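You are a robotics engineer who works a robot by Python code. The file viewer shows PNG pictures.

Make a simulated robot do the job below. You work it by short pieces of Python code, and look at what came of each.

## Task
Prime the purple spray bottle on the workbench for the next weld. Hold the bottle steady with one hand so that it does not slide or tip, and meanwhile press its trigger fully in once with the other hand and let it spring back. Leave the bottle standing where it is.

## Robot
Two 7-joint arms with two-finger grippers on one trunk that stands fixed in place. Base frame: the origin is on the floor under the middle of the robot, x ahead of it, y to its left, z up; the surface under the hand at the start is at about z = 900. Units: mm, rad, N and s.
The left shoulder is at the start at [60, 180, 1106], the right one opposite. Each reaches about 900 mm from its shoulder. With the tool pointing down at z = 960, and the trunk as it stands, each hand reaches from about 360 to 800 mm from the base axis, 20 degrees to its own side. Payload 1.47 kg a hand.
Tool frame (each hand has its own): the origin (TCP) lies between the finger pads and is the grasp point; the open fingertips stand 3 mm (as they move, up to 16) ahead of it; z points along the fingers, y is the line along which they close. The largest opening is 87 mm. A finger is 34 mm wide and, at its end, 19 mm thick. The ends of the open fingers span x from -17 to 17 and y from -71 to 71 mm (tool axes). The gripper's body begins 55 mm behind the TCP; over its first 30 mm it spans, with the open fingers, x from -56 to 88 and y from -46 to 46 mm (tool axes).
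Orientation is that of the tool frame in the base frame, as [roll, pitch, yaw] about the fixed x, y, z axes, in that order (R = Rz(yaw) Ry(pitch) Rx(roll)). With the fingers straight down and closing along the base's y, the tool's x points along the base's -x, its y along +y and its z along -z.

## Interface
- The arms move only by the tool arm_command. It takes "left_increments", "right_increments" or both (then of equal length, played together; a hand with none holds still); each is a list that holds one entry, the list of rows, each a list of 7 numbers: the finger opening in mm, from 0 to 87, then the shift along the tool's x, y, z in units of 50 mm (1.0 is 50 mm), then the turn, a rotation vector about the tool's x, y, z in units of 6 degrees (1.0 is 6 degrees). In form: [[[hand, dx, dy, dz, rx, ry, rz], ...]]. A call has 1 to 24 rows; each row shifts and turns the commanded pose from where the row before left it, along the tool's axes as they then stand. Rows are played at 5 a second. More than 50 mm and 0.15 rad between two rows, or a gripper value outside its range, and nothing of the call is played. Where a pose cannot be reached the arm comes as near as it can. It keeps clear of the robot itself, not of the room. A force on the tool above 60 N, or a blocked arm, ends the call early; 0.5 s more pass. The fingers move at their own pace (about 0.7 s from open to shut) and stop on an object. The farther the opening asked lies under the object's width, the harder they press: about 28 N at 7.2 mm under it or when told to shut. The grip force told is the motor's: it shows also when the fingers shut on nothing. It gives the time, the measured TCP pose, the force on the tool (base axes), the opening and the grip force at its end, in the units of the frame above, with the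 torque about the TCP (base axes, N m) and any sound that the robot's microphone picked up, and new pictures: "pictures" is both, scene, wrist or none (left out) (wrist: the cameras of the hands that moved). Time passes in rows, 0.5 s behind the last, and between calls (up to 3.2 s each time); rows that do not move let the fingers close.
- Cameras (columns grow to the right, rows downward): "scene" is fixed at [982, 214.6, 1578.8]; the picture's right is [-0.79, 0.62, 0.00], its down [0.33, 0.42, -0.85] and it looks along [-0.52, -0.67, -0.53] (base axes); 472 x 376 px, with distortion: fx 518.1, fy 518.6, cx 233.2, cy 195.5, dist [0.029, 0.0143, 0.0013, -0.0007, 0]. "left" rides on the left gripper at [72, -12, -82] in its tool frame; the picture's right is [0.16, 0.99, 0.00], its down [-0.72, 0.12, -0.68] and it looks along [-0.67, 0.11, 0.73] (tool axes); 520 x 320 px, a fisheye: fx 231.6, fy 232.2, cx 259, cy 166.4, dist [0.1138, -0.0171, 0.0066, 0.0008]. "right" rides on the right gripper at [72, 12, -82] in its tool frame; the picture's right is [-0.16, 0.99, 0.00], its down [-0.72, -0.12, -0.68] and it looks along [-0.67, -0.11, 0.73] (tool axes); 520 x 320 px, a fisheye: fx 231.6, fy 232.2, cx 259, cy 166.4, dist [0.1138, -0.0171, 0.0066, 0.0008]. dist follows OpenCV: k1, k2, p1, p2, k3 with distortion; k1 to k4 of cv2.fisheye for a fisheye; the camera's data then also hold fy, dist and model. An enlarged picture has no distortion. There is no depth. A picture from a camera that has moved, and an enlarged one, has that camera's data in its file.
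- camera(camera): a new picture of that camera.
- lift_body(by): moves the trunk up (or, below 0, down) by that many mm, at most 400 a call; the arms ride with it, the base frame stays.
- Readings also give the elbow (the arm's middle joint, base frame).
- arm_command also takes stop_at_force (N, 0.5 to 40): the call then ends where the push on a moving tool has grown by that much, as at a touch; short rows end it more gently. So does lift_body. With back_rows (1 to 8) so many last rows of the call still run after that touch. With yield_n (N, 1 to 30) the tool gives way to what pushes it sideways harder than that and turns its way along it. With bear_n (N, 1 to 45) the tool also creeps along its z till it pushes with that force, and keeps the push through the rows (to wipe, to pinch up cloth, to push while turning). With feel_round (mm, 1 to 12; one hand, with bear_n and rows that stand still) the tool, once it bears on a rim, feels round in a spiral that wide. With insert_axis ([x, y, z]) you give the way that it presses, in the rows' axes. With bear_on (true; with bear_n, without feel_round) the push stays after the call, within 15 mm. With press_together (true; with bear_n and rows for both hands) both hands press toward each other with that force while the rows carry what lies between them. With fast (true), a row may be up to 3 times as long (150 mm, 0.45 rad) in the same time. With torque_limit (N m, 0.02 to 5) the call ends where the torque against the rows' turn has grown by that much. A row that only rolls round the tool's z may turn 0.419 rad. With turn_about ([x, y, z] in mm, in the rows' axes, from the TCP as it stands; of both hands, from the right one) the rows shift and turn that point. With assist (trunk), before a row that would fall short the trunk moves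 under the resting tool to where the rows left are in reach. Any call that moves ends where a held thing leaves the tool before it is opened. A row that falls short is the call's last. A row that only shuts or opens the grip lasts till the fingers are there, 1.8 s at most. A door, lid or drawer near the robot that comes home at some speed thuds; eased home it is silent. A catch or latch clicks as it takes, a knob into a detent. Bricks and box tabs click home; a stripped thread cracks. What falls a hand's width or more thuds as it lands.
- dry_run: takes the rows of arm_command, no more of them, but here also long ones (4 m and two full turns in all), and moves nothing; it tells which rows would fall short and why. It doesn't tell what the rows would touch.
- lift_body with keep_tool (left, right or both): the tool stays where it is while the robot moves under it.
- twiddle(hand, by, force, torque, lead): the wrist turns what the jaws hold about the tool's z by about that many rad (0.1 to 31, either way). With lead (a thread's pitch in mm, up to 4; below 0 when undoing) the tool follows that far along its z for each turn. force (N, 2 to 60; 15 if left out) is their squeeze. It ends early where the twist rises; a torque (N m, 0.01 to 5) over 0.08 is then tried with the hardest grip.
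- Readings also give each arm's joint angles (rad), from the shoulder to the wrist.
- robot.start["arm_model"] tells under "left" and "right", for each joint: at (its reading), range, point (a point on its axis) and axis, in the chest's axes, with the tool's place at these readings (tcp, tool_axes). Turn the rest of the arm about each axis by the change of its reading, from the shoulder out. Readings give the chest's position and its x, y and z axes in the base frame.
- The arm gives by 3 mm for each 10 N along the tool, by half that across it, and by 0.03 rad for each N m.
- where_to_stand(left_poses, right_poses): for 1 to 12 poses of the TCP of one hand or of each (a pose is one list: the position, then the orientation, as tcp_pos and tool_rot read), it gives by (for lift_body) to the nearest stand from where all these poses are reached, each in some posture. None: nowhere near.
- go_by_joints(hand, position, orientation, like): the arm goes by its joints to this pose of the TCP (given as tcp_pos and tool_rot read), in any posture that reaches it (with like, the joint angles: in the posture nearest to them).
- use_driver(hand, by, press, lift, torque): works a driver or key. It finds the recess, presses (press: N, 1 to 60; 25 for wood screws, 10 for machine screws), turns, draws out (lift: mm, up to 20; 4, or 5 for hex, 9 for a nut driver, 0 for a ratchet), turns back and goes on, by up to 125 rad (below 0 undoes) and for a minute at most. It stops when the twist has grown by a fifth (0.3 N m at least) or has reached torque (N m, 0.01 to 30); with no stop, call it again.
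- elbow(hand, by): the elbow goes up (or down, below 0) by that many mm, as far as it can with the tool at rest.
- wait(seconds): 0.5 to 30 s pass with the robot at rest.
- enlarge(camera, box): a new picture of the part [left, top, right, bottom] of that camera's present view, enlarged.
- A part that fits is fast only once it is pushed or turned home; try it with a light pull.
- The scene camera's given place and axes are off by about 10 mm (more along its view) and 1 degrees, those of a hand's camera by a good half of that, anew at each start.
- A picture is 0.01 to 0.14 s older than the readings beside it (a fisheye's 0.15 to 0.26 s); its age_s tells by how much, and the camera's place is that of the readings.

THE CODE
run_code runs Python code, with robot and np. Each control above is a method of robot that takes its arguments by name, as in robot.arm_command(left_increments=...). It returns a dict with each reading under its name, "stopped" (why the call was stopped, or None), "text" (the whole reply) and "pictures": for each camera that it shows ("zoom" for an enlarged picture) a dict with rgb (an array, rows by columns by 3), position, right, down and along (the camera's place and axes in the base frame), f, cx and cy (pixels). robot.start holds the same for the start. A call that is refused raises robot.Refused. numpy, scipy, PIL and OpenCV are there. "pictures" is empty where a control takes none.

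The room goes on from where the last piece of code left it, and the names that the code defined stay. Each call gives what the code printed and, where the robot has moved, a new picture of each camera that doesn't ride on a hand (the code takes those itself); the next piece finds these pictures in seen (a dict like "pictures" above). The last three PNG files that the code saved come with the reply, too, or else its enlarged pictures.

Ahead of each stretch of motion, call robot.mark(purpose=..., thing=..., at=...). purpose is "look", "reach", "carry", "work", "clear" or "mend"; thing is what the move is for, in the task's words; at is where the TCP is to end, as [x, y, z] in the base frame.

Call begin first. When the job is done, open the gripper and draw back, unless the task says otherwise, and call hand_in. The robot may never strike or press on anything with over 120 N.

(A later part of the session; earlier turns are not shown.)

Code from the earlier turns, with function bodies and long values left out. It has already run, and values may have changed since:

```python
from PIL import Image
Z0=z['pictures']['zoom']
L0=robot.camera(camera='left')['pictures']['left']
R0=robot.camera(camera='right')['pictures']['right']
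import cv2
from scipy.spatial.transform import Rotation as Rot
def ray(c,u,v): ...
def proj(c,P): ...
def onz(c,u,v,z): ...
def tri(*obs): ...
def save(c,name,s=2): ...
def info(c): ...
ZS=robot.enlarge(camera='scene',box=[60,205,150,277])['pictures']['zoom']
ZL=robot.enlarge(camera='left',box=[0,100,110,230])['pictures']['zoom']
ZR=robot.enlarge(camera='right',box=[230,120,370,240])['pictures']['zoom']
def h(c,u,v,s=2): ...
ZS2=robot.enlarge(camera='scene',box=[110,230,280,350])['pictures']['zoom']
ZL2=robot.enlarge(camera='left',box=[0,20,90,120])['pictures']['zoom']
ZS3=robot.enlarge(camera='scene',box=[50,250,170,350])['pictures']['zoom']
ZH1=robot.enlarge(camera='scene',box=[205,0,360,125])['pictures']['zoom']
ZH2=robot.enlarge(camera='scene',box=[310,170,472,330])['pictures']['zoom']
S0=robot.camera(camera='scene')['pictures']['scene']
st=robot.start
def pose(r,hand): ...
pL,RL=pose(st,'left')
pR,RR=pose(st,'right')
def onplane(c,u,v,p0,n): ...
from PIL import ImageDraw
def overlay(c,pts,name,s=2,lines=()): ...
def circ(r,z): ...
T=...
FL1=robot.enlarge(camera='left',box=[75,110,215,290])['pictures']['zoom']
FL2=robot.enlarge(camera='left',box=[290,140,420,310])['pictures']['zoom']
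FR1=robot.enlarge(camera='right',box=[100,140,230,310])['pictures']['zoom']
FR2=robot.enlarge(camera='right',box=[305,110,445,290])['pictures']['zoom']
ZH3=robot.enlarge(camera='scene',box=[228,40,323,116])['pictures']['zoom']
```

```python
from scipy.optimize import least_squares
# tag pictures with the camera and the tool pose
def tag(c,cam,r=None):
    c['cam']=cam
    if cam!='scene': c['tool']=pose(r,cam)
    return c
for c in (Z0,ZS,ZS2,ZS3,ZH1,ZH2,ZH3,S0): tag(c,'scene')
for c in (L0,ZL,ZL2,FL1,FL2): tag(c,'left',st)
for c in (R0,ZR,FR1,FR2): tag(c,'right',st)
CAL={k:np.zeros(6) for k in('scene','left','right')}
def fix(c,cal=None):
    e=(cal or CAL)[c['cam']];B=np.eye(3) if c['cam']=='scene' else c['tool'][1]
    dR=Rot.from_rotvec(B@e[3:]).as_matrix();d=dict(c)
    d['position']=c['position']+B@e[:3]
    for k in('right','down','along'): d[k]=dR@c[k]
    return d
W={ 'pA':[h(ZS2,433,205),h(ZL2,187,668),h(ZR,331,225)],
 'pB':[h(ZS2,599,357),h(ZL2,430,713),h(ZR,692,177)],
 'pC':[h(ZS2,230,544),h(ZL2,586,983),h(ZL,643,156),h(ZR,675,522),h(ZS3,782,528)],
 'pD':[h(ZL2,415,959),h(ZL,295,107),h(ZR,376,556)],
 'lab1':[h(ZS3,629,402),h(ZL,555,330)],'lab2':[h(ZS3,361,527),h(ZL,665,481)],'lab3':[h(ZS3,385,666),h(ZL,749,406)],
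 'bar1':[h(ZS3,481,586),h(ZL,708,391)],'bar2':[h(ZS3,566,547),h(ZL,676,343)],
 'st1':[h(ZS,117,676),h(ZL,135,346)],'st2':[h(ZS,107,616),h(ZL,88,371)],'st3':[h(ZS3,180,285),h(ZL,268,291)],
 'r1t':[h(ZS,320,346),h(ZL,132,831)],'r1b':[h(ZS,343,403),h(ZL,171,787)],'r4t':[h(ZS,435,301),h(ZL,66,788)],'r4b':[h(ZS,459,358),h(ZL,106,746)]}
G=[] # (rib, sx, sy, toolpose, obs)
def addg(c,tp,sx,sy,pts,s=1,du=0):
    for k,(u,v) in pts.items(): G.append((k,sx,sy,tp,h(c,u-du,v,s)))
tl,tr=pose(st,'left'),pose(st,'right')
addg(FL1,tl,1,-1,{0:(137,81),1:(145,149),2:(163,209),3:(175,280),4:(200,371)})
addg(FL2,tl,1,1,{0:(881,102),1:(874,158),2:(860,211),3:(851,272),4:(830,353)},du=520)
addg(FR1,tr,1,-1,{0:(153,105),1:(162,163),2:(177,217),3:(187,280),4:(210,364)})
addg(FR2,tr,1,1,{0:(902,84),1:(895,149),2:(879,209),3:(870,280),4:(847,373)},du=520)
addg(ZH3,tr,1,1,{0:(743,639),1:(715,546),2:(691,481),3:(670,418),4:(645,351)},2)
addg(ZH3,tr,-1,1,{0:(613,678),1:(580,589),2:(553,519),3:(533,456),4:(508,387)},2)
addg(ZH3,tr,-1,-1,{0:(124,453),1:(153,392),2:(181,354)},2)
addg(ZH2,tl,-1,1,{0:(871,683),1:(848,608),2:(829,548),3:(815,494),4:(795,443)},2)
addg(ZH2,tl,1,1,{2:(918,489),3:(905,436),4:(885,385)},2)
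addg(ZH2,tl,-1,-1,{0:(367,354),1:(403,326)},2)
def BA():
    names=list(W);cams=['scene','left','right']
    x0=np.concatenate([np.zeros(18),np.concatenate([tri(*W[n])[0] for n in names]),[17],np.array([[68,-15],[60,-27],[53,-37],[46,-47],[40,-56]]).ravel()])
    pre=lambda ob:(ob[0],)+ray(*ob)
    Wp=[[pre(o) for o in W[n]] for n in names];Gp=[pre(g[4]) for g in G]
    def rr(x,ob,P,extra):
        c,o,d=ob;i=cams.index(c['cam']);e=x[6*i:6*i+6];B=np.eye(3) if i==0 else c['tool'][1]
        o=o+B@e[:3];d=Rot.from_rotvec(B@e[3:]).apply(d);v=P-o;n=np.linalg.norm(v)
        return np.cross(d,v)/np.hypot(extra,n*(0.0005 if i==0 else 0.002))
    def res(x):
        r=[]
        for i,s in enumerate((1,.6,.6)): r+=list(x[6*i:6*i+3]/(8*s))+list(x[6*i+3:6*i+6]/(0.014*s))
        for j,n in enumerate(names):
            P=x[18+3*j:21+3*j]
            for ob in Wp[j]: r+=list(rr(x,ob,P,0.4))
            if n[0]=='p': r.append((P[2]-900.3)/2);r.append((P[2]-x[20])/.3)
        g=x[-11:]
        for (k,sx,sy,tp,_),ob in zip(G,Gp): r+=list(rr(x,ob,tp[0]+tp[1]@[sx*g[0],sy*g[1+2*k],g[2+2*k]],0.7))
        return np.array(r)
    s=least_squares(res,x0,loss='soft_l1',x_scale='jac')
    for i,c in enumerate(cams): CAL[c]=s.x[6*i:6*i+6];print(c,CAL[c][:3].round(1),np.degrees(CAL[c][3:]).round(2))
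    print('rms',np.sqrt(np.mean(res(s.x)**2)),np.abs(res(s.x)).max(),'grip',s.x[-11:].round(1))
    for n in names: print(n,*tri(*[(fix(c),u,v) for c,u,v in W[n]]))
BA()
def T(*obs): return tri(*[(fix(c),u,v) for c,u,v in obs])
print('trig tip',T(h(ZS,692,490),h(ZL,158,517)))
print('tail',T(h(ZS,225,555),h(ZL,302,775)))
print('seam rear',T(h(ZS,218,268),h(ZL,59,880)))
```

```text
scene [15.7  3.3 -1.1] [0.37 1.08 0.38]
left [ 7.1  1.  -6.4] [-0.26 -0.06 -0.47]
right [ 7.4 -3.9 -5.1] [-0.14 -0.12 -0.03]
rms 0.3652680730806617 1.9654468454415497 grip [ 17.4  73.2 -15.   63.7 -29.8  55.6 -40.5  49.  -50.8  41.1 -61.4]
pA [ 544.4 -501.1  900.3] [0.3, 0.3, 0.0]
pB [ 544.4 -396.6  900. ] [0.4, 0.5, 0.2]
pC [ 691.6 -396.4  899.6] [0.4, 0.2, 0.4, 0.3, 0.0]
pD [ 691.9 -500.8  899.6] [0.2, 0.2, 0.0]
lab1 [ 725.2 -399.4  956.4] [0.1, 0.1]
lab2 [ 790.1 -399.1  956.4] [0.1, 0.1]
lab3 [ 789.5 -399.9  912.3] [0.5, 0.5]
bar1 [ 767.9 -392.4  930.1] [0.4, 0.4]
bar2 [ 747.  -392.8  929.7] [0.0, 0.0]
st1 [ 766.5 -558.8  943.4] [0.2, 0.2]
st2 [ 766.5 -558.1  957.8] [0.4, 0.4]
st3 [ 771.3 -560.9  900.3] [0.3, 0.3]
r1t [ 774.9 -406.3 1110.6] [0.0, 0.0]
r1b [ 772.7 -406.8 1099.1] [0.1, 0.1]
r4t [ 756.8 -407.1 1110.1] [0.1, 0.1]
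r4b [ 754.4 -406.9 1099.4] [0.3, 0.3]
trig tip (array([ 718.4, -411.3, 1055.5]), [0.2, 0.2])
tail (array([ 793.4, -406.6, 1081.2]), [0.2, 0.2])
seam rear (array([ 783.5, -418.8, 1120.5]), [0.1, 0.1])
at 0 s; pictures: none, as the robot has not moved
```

```python
def ony(c,u,v,y,s=2):
    c,u,v=h(c,u,v,s);return onplane(fix(c),u,v,[0,y,0],np.array([0,1.,0])).round(1)
for n,uv in dict(frontTop=(678,142),frontBot=(690,250),botKnee=(511,374),botRear=(340,452),tail1=(238,552),tail2=(195,540),rear1=(213,390),rear2=(250,322),rear3=(300,295)).items(): print(n,ony(ZS,*uv,-407.5))
for n,uv in dict(t_top=(668,272),t_knee=(714,372),t_tipf=(710,484),t_tipb=(682,492),t_kneeb=(670,375),t_topb=(632,295)).items(): print(n,ony(ZS,*uv,-412.5))
for n,uv in dict(far_tip=(645,455),far_knee=(637,350)).items(): print(n,ony(ZS,*uv,-425.5))
print('nozzle',ony(ZS,754,108,-411),ony(ZS,763,190,-411),'seam front',ony(ZS,676,74,-419))
print('L trig',ony(ZL,160,516,-412.5),ony(ZL,62,578,-412.5),ony(ZL,80,499,-425.5),ony(ZL,135,502,-425.5))
C=np.array([757.5,-419,0])
def sup(a,b,z,n=2.6):
    t=np.linspace(0,2*np.pi,60);return C+np.stack([a*np.sign(np.cos(t))*np.abs(np.cos(t))**(2/n),b*np.sign(np.sin(t))*np.abs(np.sin(t))**(2/n),z+0*t],1)
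ls=[C+circ(17,1058),C+circ(17,1077),C+circ(14,1043),sup(43,26.5,905),sup(43,26.5,980)]
overlay(fix(ZS3),[],'a.png',lines=ls);overlay(fix(ZL),[],'b.png',lines=ls);overlay(fix(ZS),[],'c.png',lines=ls)
```

```text
frontTop [ 716.2 -407.5 1121.7]
frontBot [ 716.2 -407.5 1102.1]
botKnee [ 746.6 -407.5 1092.3]
botRear [ 774.  -407.5 1090.2]
tail1 [ 791.2 -407.5 1079.9]
tail2 [ 797.  -407.5 1084.8]
rear1 [ 790.9 -407.5 1108.9]
rear2 [ 784.  -407.5 1117.9]
rear3 [ 776.2 -407.5 1119.3]
t_top [ 717.8 -412.5 1095.8]
t_knee [ 712.2 -412.5 1074.6]
t_tipf [ 714.8 -412.5 1054.1]
t_tipb [ 719.6 -412.5 1054.7]
t_kneeb [ 719.4 -412.5 1077.2]
t_topb [ 724.  -412.5 1094.2]
far_tip [ 719.3 -425.5 1053.8]
far_knee [ 718.6 -425.5 1073.8]
nozzle [ 701.8 -411.  1120.2] [ 701.7 -411.  1105.2] seam front [ 710.1 -419.  1125.3]
L trig [ 719.2 -412.5 1054.6] [ 719.5 -412.5 1076.4] [ 714.7 -425.5 1055.6] [ 721.8 -425.5 1048.8]
at 0 s; pictures: a.png, b.png, c.png
```

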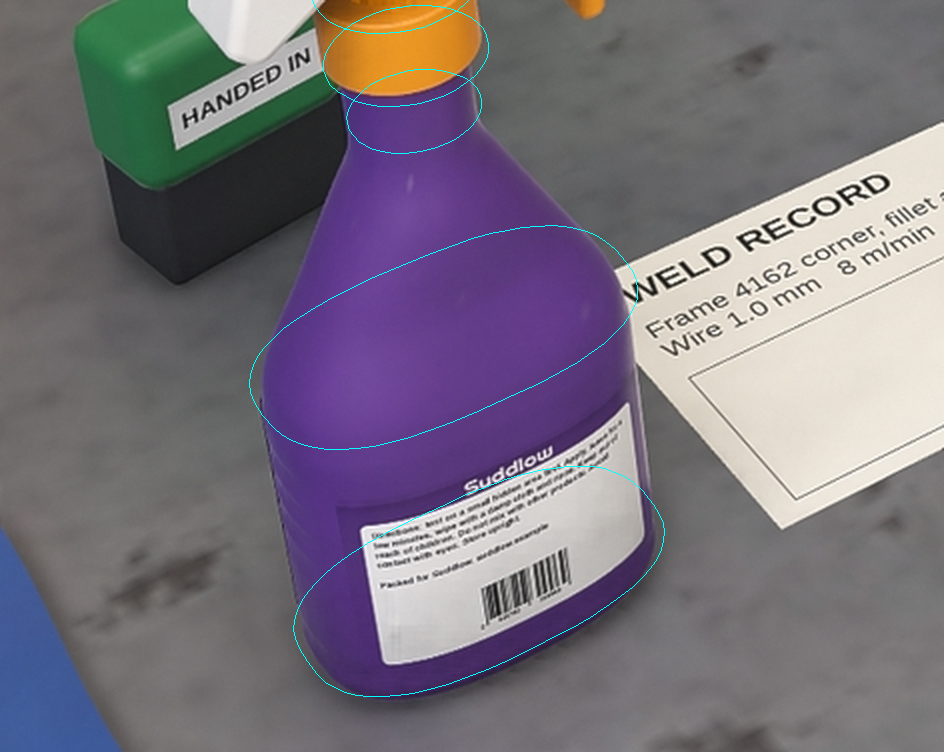

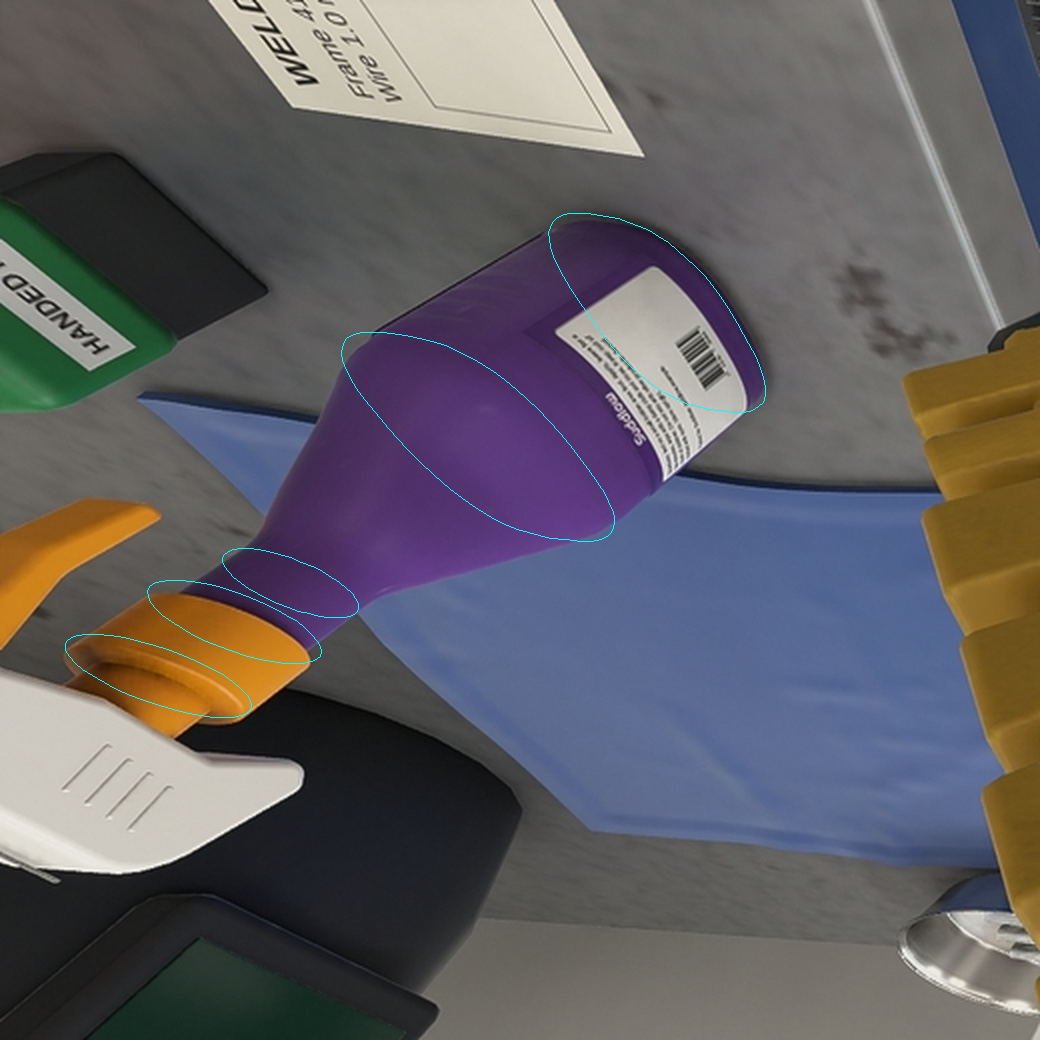

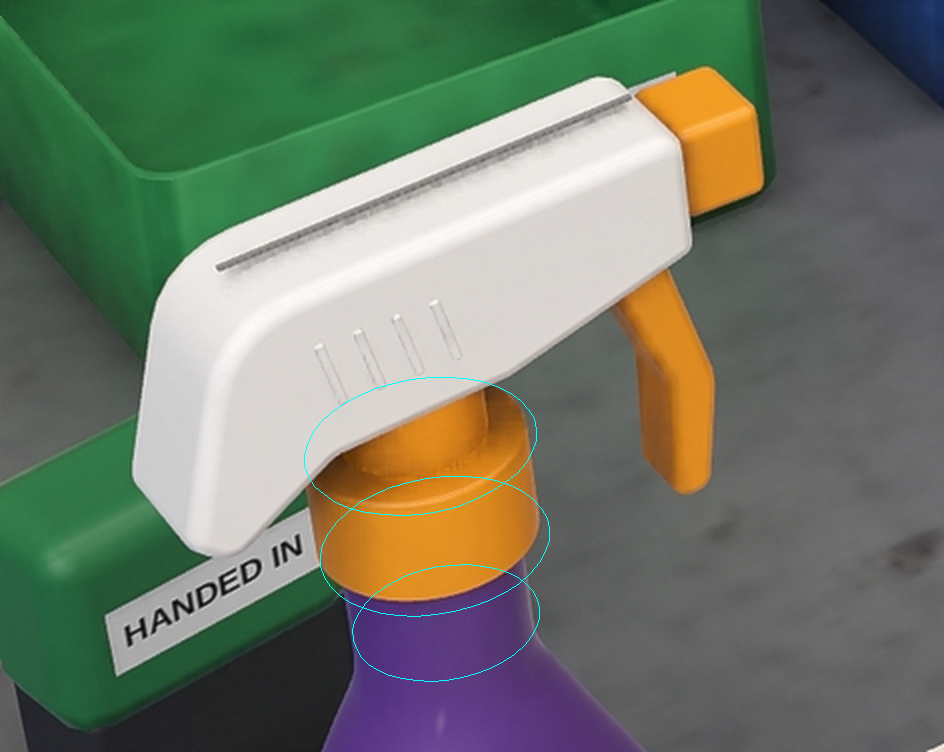

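```python
from scipy.spatial.transform import Slerp
def frame(z,x):
    z=np.array(z,float);z/=np.linalg.norm(z);x=np.array(x,float);x-=z*(x@z);x/=np.linalg.norm(x);return np.stack([x,np.cross(z,x),z],1)
def eul(R): return list(Rot.from_matrix(R).as_euler('xyz'))
def rows(p,R,path):
    out=[]
    for g,q,Q in path:
        d=R.T@(np.array(q)-p)/50;r=Rot.from_matrix(R.T@Q).as_rotvec()/np.radians(6)
        out.append([float(g)]+[float(v) for v in d]+[float(v) for v in r]);p,R=np.array(q,float),Q
    return [out]
pit=np.radians(65);RG=frame([np.cos(pit),0,-np.sin(pit)],[-1,0,0]);PG=np.array([760,-418.7,1107.])
def RLf(a): a=np.radians(a);return frame([np.cos(a),-np.sin(a),0],[-1,-1,0])
print(robot.where_to_stand(right_poses=[list(PG)+eul(RG)])['text'])
print(robot.dry_run(right_increments=rows(pR,RR,[(60,PG-45*RG[:,2],RG),(60,PG,RG)]))['text'])
for a in (28,33,38,41):
    Q=RLf(a);ps=[np.array([x,-412,1061.])-16*Q[:,2] for x in (690,713,730,735,740,745,750)]
    print(a,robot.where_to_stand(left_poses=[list(ps[4])+eul(Q)])['text'])
    print(robot.dry_run(left_increments=rows(pL,RL,[(0,p,Q) for p in ps]),right_increments=rows(pR,RR,[(60,PG-45*RG[:,2],RG)]+[(60,PG,RG)]*6))['text'])
```

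```text
by: 100.0
every row is in reach
28 by: None
left hand would fall short: row 7 (row 7: the arm is stretched; short by 5.0 mm and 0.0 rad; no clear posture reaches the last pose from here; with assist the robot looks for a place from which the rows are in reach)
33 by: None
every row is in reach
38 by: None
every row is in reach
41 by: None
every row is in reach
at 0 s; pictures: scene
```

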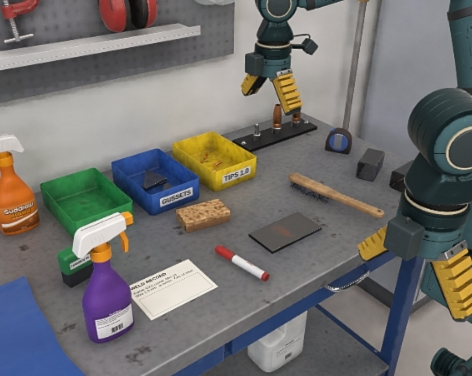

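```python
def ease(n): t=np.arange(1,n+1)/n;return 3*t**2-2*t**3
def curve(p0,R0,g0,p1,R1,g1,n,ctrl=None):
    sl=Slerp([0,1],Rot.from_matrix([R0,R1]));c=(p0+p1)/2 if ctrl is None else ctrl
    u=np.linspace(0,1,400)[:,None];B=(1-u)**2*p0+2*u*(1-u)*c+u**2*p1
    s=np.r_[0,np.cumsum(np.linalg.norm(np.diff(B,axis=0),axis=1))];s/=s[-1]
    return [(g0+(g1-g0)*min(1,1.5*e),np.array([np.interp(e,s,B[:,k]) for k in range(3)]),sl(e).as_matrix()) for e in np.clip(ease(n),0,1)]
QL=RLf(35);PL0=np.array([690,-414,1061.])-16*QL[:,2]
PR0=PG-40*RG[:,2]
pathL=curve(pL,RL,86.6,PL0,QL,0,20)
pathR=curve(pR,RR,86.9,PR0,RG,60,20,ctrl=PR0-60*RG[:,2])
def spheres(p,R):
    S=[(0,0,z,36) for z in(-60,-90,-120,-150)]+[(0,0,-192,50),(80,0,-98,24),(-42,0,-75,26),(0,45,-10,25),(0,-45,-10,25)]
    S=np.array(S,float);return p+S[:,:3]@R.T,S[:,3]
gap=[]
for (_,a,A),(_,b,B) in zip(pathL,pathR):
    (c1,r1),(c2,r2)=spheres(a,A),spheres(b,B);gap.append((np.linalg.norm(c1[:7,None]-c2,axis=2)-r1[:7,None]-r2).min())
print(np.round(gap))
kw=dict(left_increments=rows(pL,RL,pathL),right_increments=rows(pR,RR,pathR))
t=robot.dry_run(**kw)['text'];print(t)
if t.startswith('every row') and min(gap)>20:
    robot.mark(purpose='reach',thing='purple spray bottle (right hand) and its trigger (left hand)',at=[float(v) for v in PG])
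    r1=robot.arm_command(**kw,pictures='none');print(r1['text'])
    print('want',PL0,PR0)
    L1=tag(robot.camera(camera='left')['pictures']['left'],'left',r1);R1=tag(robot.camera(camera='right')['pictures']['right'],'right',r1)
    save(L1,'a.png');save(R1,'b.png')
    S1=tag(robot.enlarge(camera='scene',box=[40,170,190,290])['pictures']['zoom'],'scene');save(S1,'c.png')
```

```text
[409. 399. 383. 361. 335. 306. 274. 241. 209. 179. 148. 120.  98.  84.
  78.  78.  80.  83.  83.  83.]
every row is in reach
t: 4.5
left_tcp_pos: [676.8, -404.3, 1061.7]
left_tool_rot: [-1.571, -0.001, -2.185]
left_wrist_force: [-1.0, -0.3, -0.6]
left_ft_torque: [0.01, 0.0, -0.02]
left_opening: 0.0
left_grasp_force: 17.4
left_joint angles: [-0.768, 1.443, -0.037, 0.918, 0.297, -0.602, 1.107]
left_elbow: [322.4, -54.2, 1199.1]
right_tcp_pos: [744.3, -420.5, 1145.3]
right_tool_rot: [-3.138, 0.436, -3.139]
right_wrist_force: [-0.6, -0.1, 0.0]
right_ft_torque: [-0.01, -0.02, 0.01]
right_opening: 62.0
right_grasp_force: 3.8
right_joint angles: [0.267, 0.805, 0.059, 0.705, -0.278, 1.126, -0.262]
right_elbow: [340.4, -324.7, 1288.6]
left joints allow a turn about the tool's z of: [6.283, -3.491]
right joints allow a turn about the tool's z of: [3.491, -2.793]
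trunk travel left (down, up): [-105.0, 125.0]
chest position: [29.9, 0.6, 1105.2]
chest axes: [[1.0, 0.0, 0.0], [0.0, 1.0, -0.0001], [0.0, 0.0001, 1.0]]
want [ 676.89356729 -404.82277702 1061.        ] [ 743.09526953 -418.7        1143.25231148]
at 4 s; pictures: scene, a.png, b.png, c.png
```

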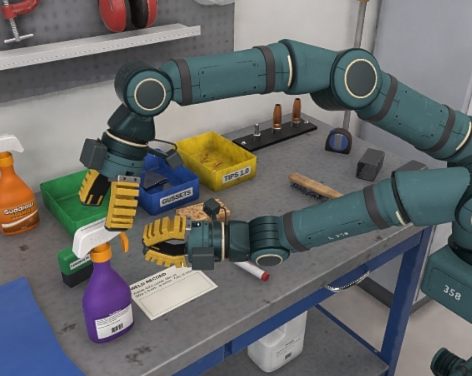

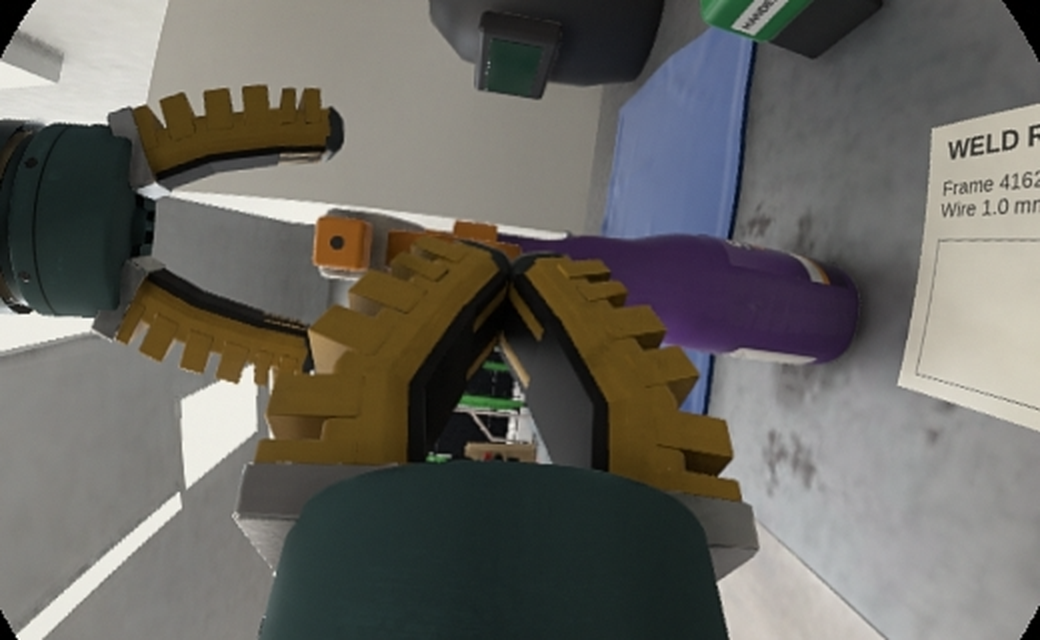

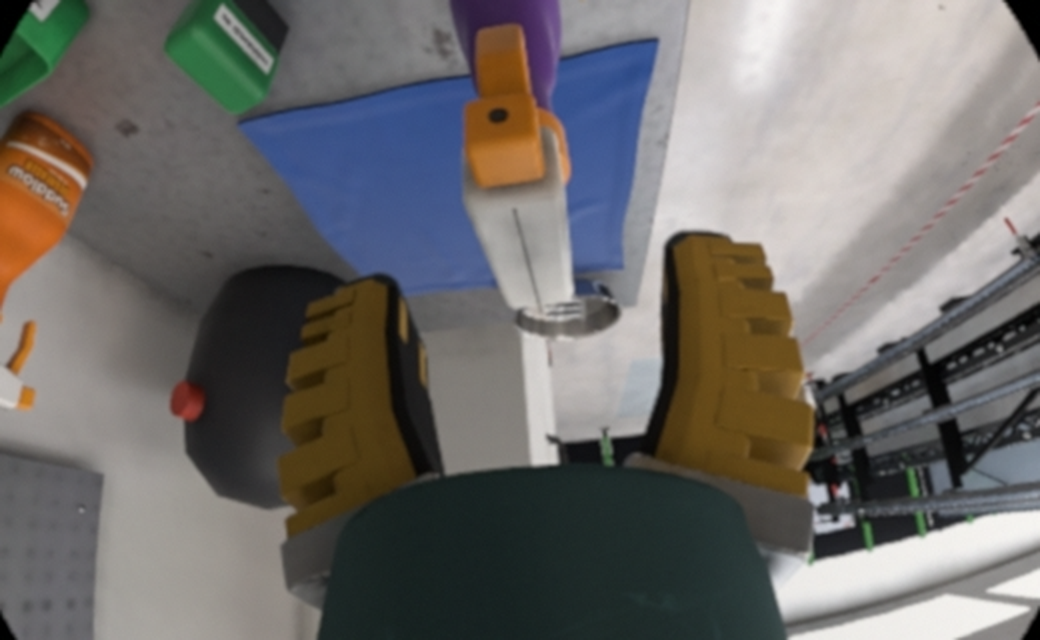

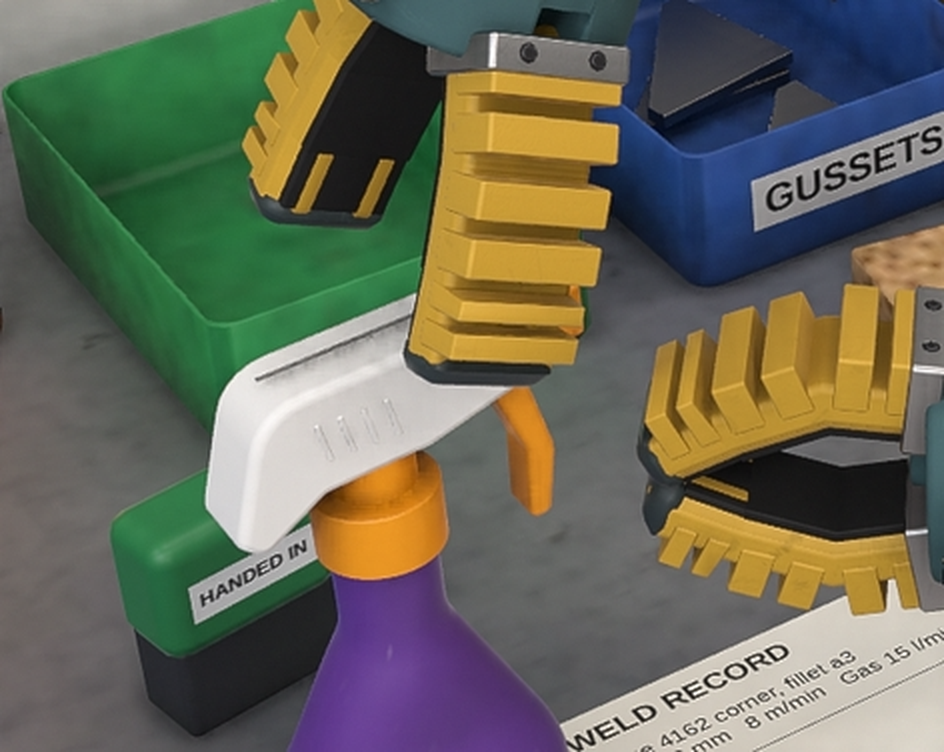

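```python
EL=tag(robot.enlarge(camera='left',box=[130,40,310,220])['pictures']['zoom'],'left',r1)
ER=tag(robot.enlarge(camera='right',box=[160,0,370,190])['pictures']['zoom'],'right',r1)
ES=tag(robot.enlarge(camera='scene',box=[90,195,180,267])['pictures']['zoom'],'scene')
pts=[[701.5,-418.7,1112.5],[783.5,-418.8,1120.5],[714.8,-412.5,1054],[714.8,-425,1054],[712.2,-412.5,1074.6],[712.2,-425,1074.6]]
a,A=pose(r1,'left');b,B=pose(r1,'right')
ls=[a+np.array([[-17,0,0],[17,0,0]])@A.T,a+np.array([[-17,0,12],[17,0,12]])@A.T,b+np.array([[17,-31,0],[17,31,0],[-17,31,0],[-17,-31,0],[17,-31,0]])@B.T]
overlay(fix(EL),pts,'a.png',lines=ls);overlay(fix(ER),pts,'b.png',lines=ls[2:]);overlay(fix(ES),pts,'c.png',lines=ls)
```

```text
at 4 s; pictures: a.png, b.png, c.png
```

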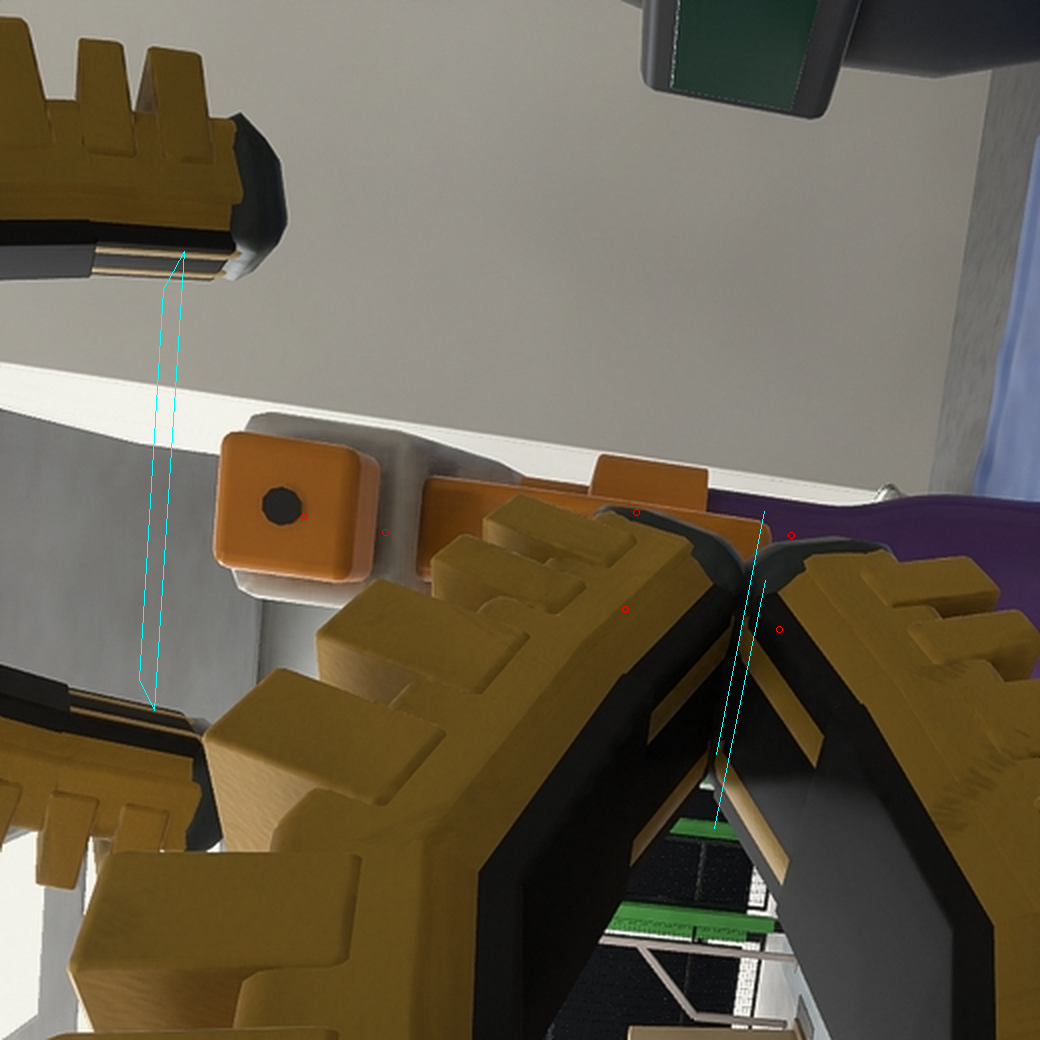

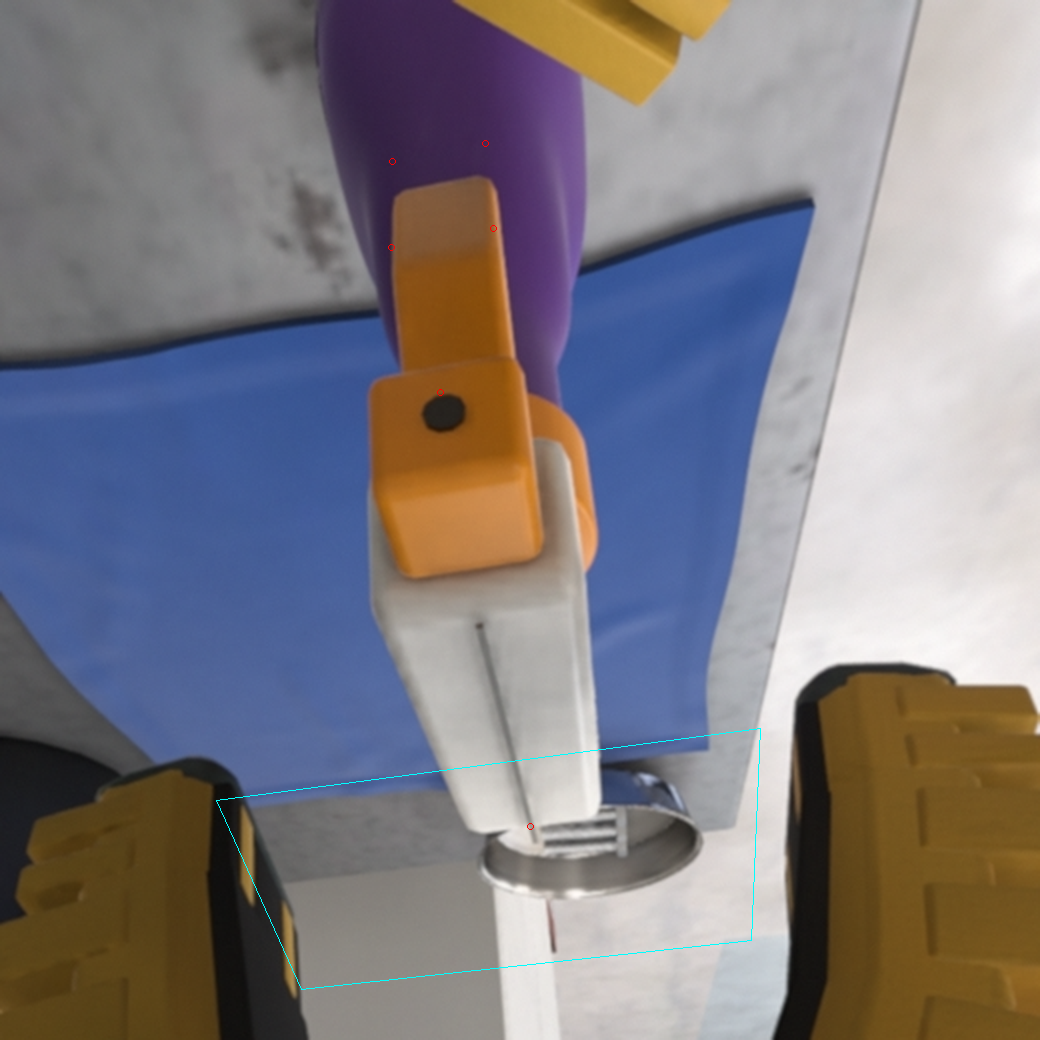

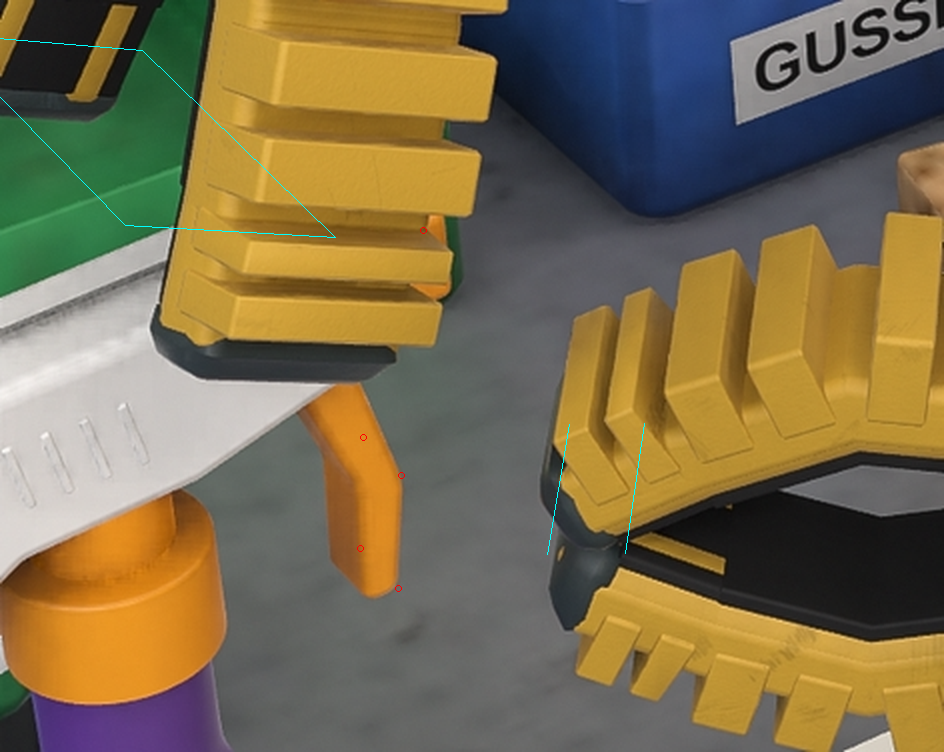

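```python
W['hole']=[h(EL,281,506),h(ER,443,412)]
W['seamF']=[h(ER,479,625),h(ZS,676,74)]
W['seamR']=[h(ER,536,843),h(ZS,218,268),h(ZL,59,880)]
W['tipFar']=[h(EL,770,524),h(ER,395,196)]
W['tipNear']=[h(ER,492,177),h(ZS,710,487)]
W['kneeNear']=[h(ER,502,250),h(ZS,714,372)]
W['pD'].append(h(L1,931,128));W['pC'].append(h(L1,899,385))
BA()
a,A=pose(r1,'left');b,B=pose(r1,'right')
for n,uv in dict(seam=(748,592),capU=(722,545),capU2=(660,512),capU3=(603,510),ribU=(522,494),capL=(775,548),capL3=(888,548),ribL=(968,558)).items():
    c,u,v=h(EL,*uv);print(n,(A.T@(onplane(fix(c),u,v,a+A@[17,0,0],A[:,0])-a)).round(1))
print('right pads',T(h(EL,95,245),h(ER,207,872)),T(h(EL,68,712),h(ER,792,765)))
for n,uv in dict(l=(212,783),r=(820,698),ribl=(33,822),ribr=(1028,687)).items():
    c,u,v=h(ER,*uv);print(n,(B.T@(onplane(fix(c),u,v,b+B@[17,0,0],B[:,0])-b)).round(1))
print('ribs',T(h(EL,202,53),h(ER,33,822)),T(h(EL,76,888),h(ER,1028,687)))
```

```text
scene [16.8  3.7  3.8] [0.39 0.8  0.27]
left [ 7.7  0.9 -7. ] [-0.22 -0.37 -0.54]
right [ 8.  -3.6 -5.7] [-0.03 -0.34  0.08]
rms 0.41004554268555166 2.3593784809946494 grip [ 17.5  73.4 -15.7  63.9 -30.5  55.9 -41.1  49.2 -51.5  41.3 -62.2]
pA [ 546.4 -502.   900.8] [0.3, 0.4, 0.2]
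pB [ 546.3 -397.3  900.5] [0.3, 0.3, 0.2]
pC [ 693.9 -397.1  900.8] [0.5, 0.4, 0.5, 0.3, 0.1, 0.5]
pD [ 694.6 -502.2  900.6] [0.2, 0.3, 0.3, 0.4]
lab1 [ 727.4 -400.2  958. ] [0.1, 0.1]
lab2 [ 792.5 -399.9  958.3] [0.2, 0.2]
lab3 [ 792.1 -400.7  914.1] [0.5, 0.5]
bar1 [ 770.3 -393.2  931.8] [0.4, 0.4]
bar2 [ 749.4 -393.6  931.3] [0.0, 0.0]
st1 [ 768.8 -559.5  945.5] [0.2, 0.2]
st2 [ 768.7 -558.8  960. ] [0.3, 0.3]
st3 [ 773.8 -561.5  902.4] [0.3, 0.3]
r1t [ 776.5 -407.1 1112.7] [0.0, 0.0]
r1b [ 774.3 -407.7 1101.2] [0.0, 0.0]
r4t [ 758.3 -407.9 1112.2] [0.1, 0.1]
r4b [ 756.  -407.8 1101.4] [0.2, 0.2]
hole [ 701.3 -418.7 1115.4] [0.1, 0.1]
seamF [ 713.3 -417.2 1130.2] [1.0, 1.0]
seamR [ 785.  -418.8 1123.3] [0.5, 0.3, 0.7]
tipFar [ 717.5 -425.5 1056.8] [0.1, 0.1]
tipNear [ 717.4 -412.  1056.6] [0.2, 0.2]
kneeNear [ 713.9 -412.  1077. ] [0.4, 0.4]
seam [17.  -1.7 -2.9]
capU [17.  -4.2  4. ]
capU2 [ 17.  -10.4   8.2]
capU3 [ 17.  -15.8   7.2]
ribU [ 17.  -23.6   7.9]
capL [17.   0.9  4.8]
capL3 [17.  12.3  7.6]
ribL [17.  20.6  7.8]
right pads (array([ 725.9, -450.1, 1148.8]), [1.0, 1.0]) (array([ 722.1, -388.3, 1146.7]), [0.2, 0.2])
l [ 17.  -32.5   3. ]
r [17.  38.5  3.8]
ribl [ 17.  -54.2  -0.1]
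ribr [17.  59.4  0.7]
ribs (array([ 729.6, -475.7, 1138. ]), [0.4, 0.4]) (array([ 719.2, -365.5, 1142.9]), [0.6, 0.6])
at 4 s; pictures: none, as the robot has not moved
```

```python
for c in (R0,R1,ER,L0,L1,EL):
    p,R=c['tool'];print(c['cam'],(R.T@(c['position']-p)).round(1),(R.T@c['along']).round(4),(R.T@c['right']).round(4))
q=robot.camera(camera='right');print(q['text'],[k for k in q])
```

```text
right [ 72.4  11.7 -82.2] [-0.6721 -0.1086  0.7325] [-1.605e-01  9.870e-01 -8.000e-04]
right [ 72.3  14.7 -82.2] [-0.6733 -0.1097  0.7312] [-0.1586  0.9873  0.0022]
right [ 72.3  14.7 -82.2] [-0.6733 -0.1097  0.7312] [-0.1586  0.9873  0.0022]
left [ 72.5 -10.7 -81.5] [-0.6727  0.106   0.7322] [0.1568 0.9876 0.0011]
left [ 71.7 -12.3 -83.2] [-0.6715  0.1077  0.7332] [ 1.574e-01  9.876e-01 -8.000e-04]
left [ 71.7 -12.3 -83.2] [-0.6715  0.1077  0.7332] [ 1.574e-01  9.876e-01 -8.000e-04]
taken ['stopped', 'text', 'taken', 'pictures']
at 4 s; pictures: none, as the robot has not moved
```

```python
PG=PR0+37*RG[:,2]
robot.mark(purpose='reach',thing='purple spray bottle',at=[float(v) for v in PG])
e=np.diff(np.r_[0,ease(6)])*37/50
rw=[[g,0,0,float(d),0,0,0] for g,d in zip((60,56,52,48,44,38),e)]+[[32,0,0,0,0,0,0],[26,0,0,0,0,0,0],[13,0,0,0,0,0,0],[13,0,0,0,0,0,0],[13,0,0,0,0,0,0]]
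r2=robot.arm_command(right_increments=[rw],pictures='none');print(r2['text'])
def look(r):
    a=tag(robot.enlarge(camera='left',box=[130,40,310,220])['pictures']['zoom'],'left',r);save(a,'a.png')
    b=tag(robot.enlarge(camera='scene',box=[50,250,170,350])['pictures']['zoom'],'scene');save(b,'b.png')
    c=tag(robot.enlarge(camera='scene',box=[60,205,150,277])['pictures']['zoom'],'scene');save(c,'c.png')
    def shift(A,B,box,dist):
        x0,y0,x1,y1=box;m=cv2.matchTemplate(B['rgb'],A['rgb'][y0:y1,x0:x1],cv2.TM_CCOEFF_NORMED);_,s,_,(u,v)=cv2.minMaxLoc(m)
        return (np.array([u-x0,v-y0])*dist/A['f']).round(1),round(s,2)
    print('label shift mm',shift(ZS3,b,(200,250,300,325),900),'collar shift mm',shift(ZS,c,(150,250,230,320),820))
    return a,b,c
v2=look(r2)
```

```text
t: 8.0
left_tcp_pos: [676.6, -404.0, 1062.0]
left_tool_rot: [-1.571, 0.001, -2.185]
left_wrist_force: [-0.7, 0.2, -0.5]
left_mean force: [0.04, -0.02, -0.13]
left_ft_torque: [0.01, -0.02, -0.01]
left_opening: 0.0
left_grasp_force: 17.4
left_joint angles: [-0.768, 1.442, -0.037, 0.92, 0.297, -0.602, 1.107]
left_elbow: [322.4, -54.2, 1199.1]
right_tcp_pos: [757.7, -420.5, 1112.2]
right_tool_rot: [-3.139, 0.435, 3.141]
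right_wrist_force: [-0.5, 0.6, 3.5]
right_mean force: [-0.48, 0.42, 1.24]
right_ft_torque: [0.03, 0.04, -0.03]
right_opening: 18.3
right_grasp_force: 22.4
right_joint angles: [0.279, 0.88, 0.059, 0.656, -0.274, 1.101, -0.271]
right_elbow: [353.5, -324.5, 1267.2]
right joints allow a turn about the tool's z of: [3.491, -2.793]
trunk travel left (down, up): [-105.0, 125.0]
chest position: [29.6, 0.7, 1105.2]
chest axes: [[1.0, 0.0, 0.0003], [0.0, 1.0, -0.0002], [-0.0003, 0.0002, 1.0]]
label shift mm (array([0., 0.]), 0.96) collar shift mm (array([-0.3,  0. ]), 0.99)
at 8 s; pictures: scene, a.png, b.png, c.png
```

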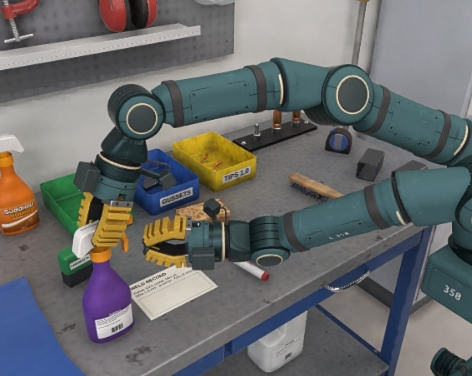

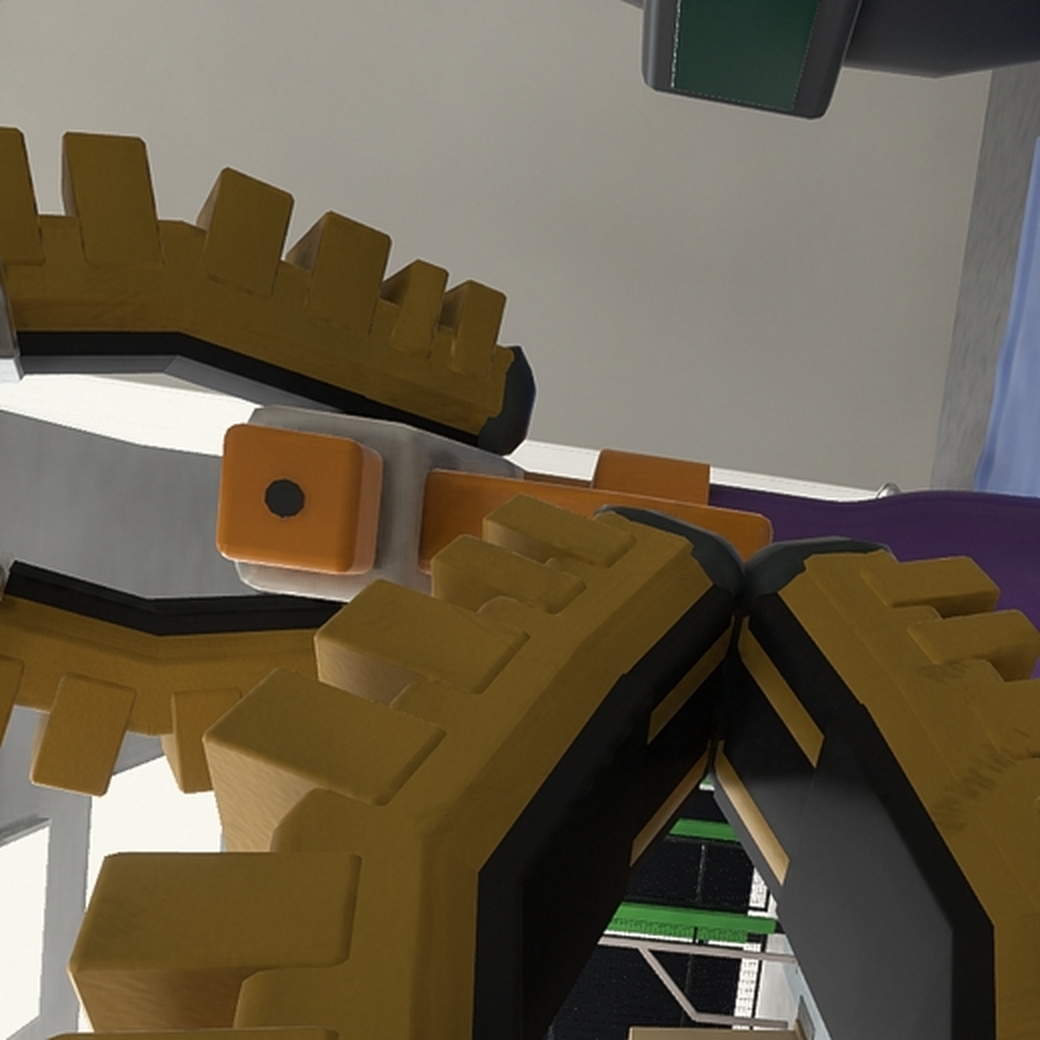

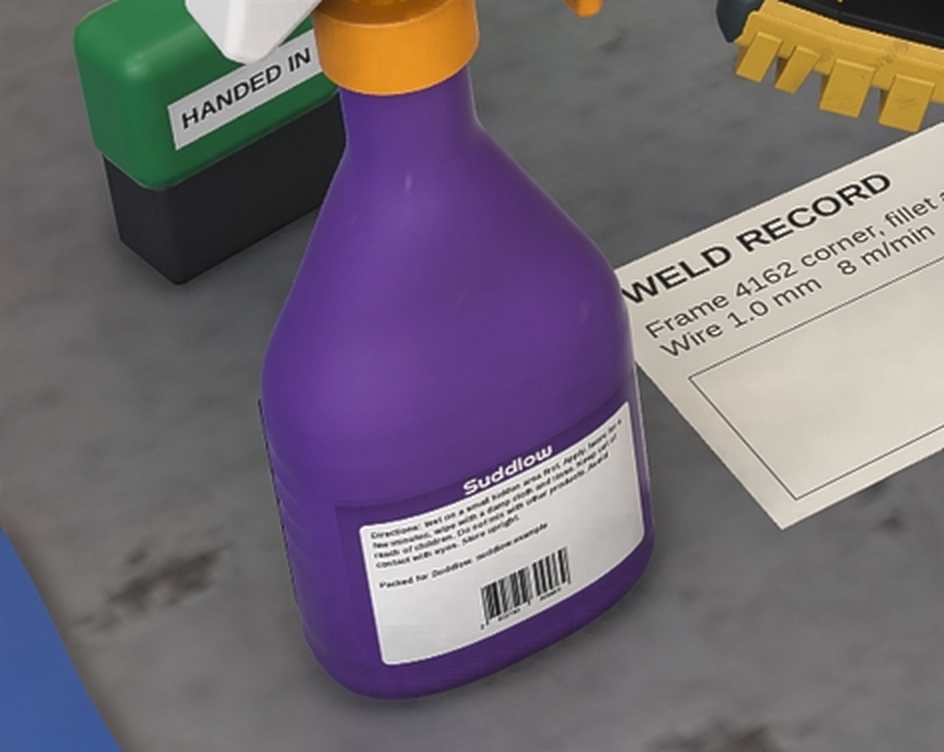

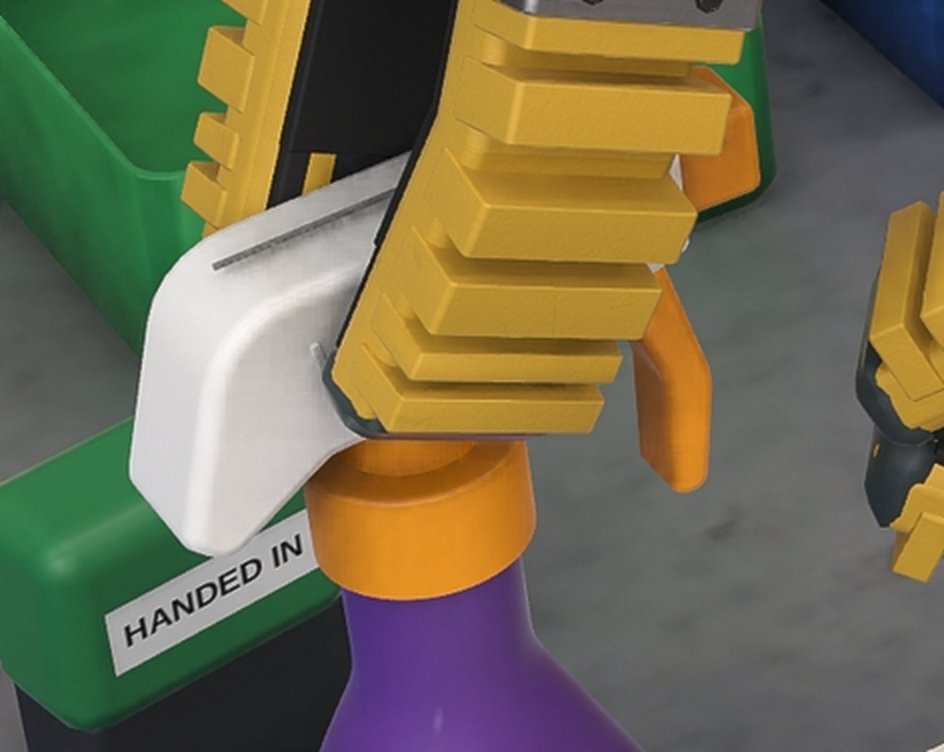

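```python
def rel(R,g,ds): return [[[float(g)]+[float(v) for v in R.T@np.array(d,float)/50]+[0,0,0] for d in ds]]
dl=[(2,-.4,-1.6),(3.8,-.6,-2.4),(4.2,-.5,-2),(4.5,-.3,-1.3),(4.7,-.2,-.7),(4.7,0,0),(4.5,0,0),(4,0,0),(3.5,0,0),(3,0,0),(0,0,0),(0,0,0)]
dr=[(0,0,0),(0,0,-.5),(0,0,-.5),(0,0,-.5)]+[(0,0,0)]*8
robot.mark(purpose='work',thing='trigger of the purple spray bottle',at=[float(v) for v in PL0+[50,-2,-8]])
r3=robot.arm_command(left_increments=rel(QL,0,dl),right_increments=rel(RG,0,dr),stop_at_force=28,pictures='none');print(r3['text'])
v3=look(r3)
```

```text
t: 11.3
left_tcp_pos: [712.7, -407.8, 1051.3]
left_tool_rot: [-1.57, 0.003, -2.19]
left_wrist_force: [-9.2, 1.1, -2.8]
left_mean force: [-9.96, 0.61, -2.76]
left_ft_torque: [0.02, -0.22, -0.03]
left_opening: 0.0
left_grasp_force: 16.5
left_joint angles: [-0.724, 1.59, -0.04, 0.616, 0.29, -0.445, 1.082]
left_elbow: [334.0, -61.0, 1145.9]
right_tcp_pos: [760.0, -420.2, 1112.7]
right_tool_rot: [-3.141, 0.447, 3.141]
right_wrist_force: [6.9, -0.6, 6.2]
right_mean force: [7.69, -1.08, 6.69]
right_ft_torque: [-0.04, 0.02, -0.04]
right_opening: 14.5
right_grasp_force: 30.0
right_joint angles: [0.279, 0.885, 0.061, 0.648, -0.271, 1.094, -0.271]
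right_elbow: [354.2, -324.9, 1267.1]
left joints allow a turn about the tool's z of: [6.283, -3.491]
right joints allow a turn about the tool's z of: [3.491, -2.793]
trunk travel left (down, up): [-105.0, 125.0]
chest position: [30.3, 0.6, 1105.6]
chest axes: [[1.0, 0.0, 0.0006], [0.0, 1.0, -0.0002], [-0.0006, 0.0002, 1.0]]
heard: click
label shift mm (array([-3.2,  1.4]), 0.98) collar shift mm (array([-3. ,  1.2]), 0.96)
at 11 s; pictures: scene, a.png, b.png, c.png
```

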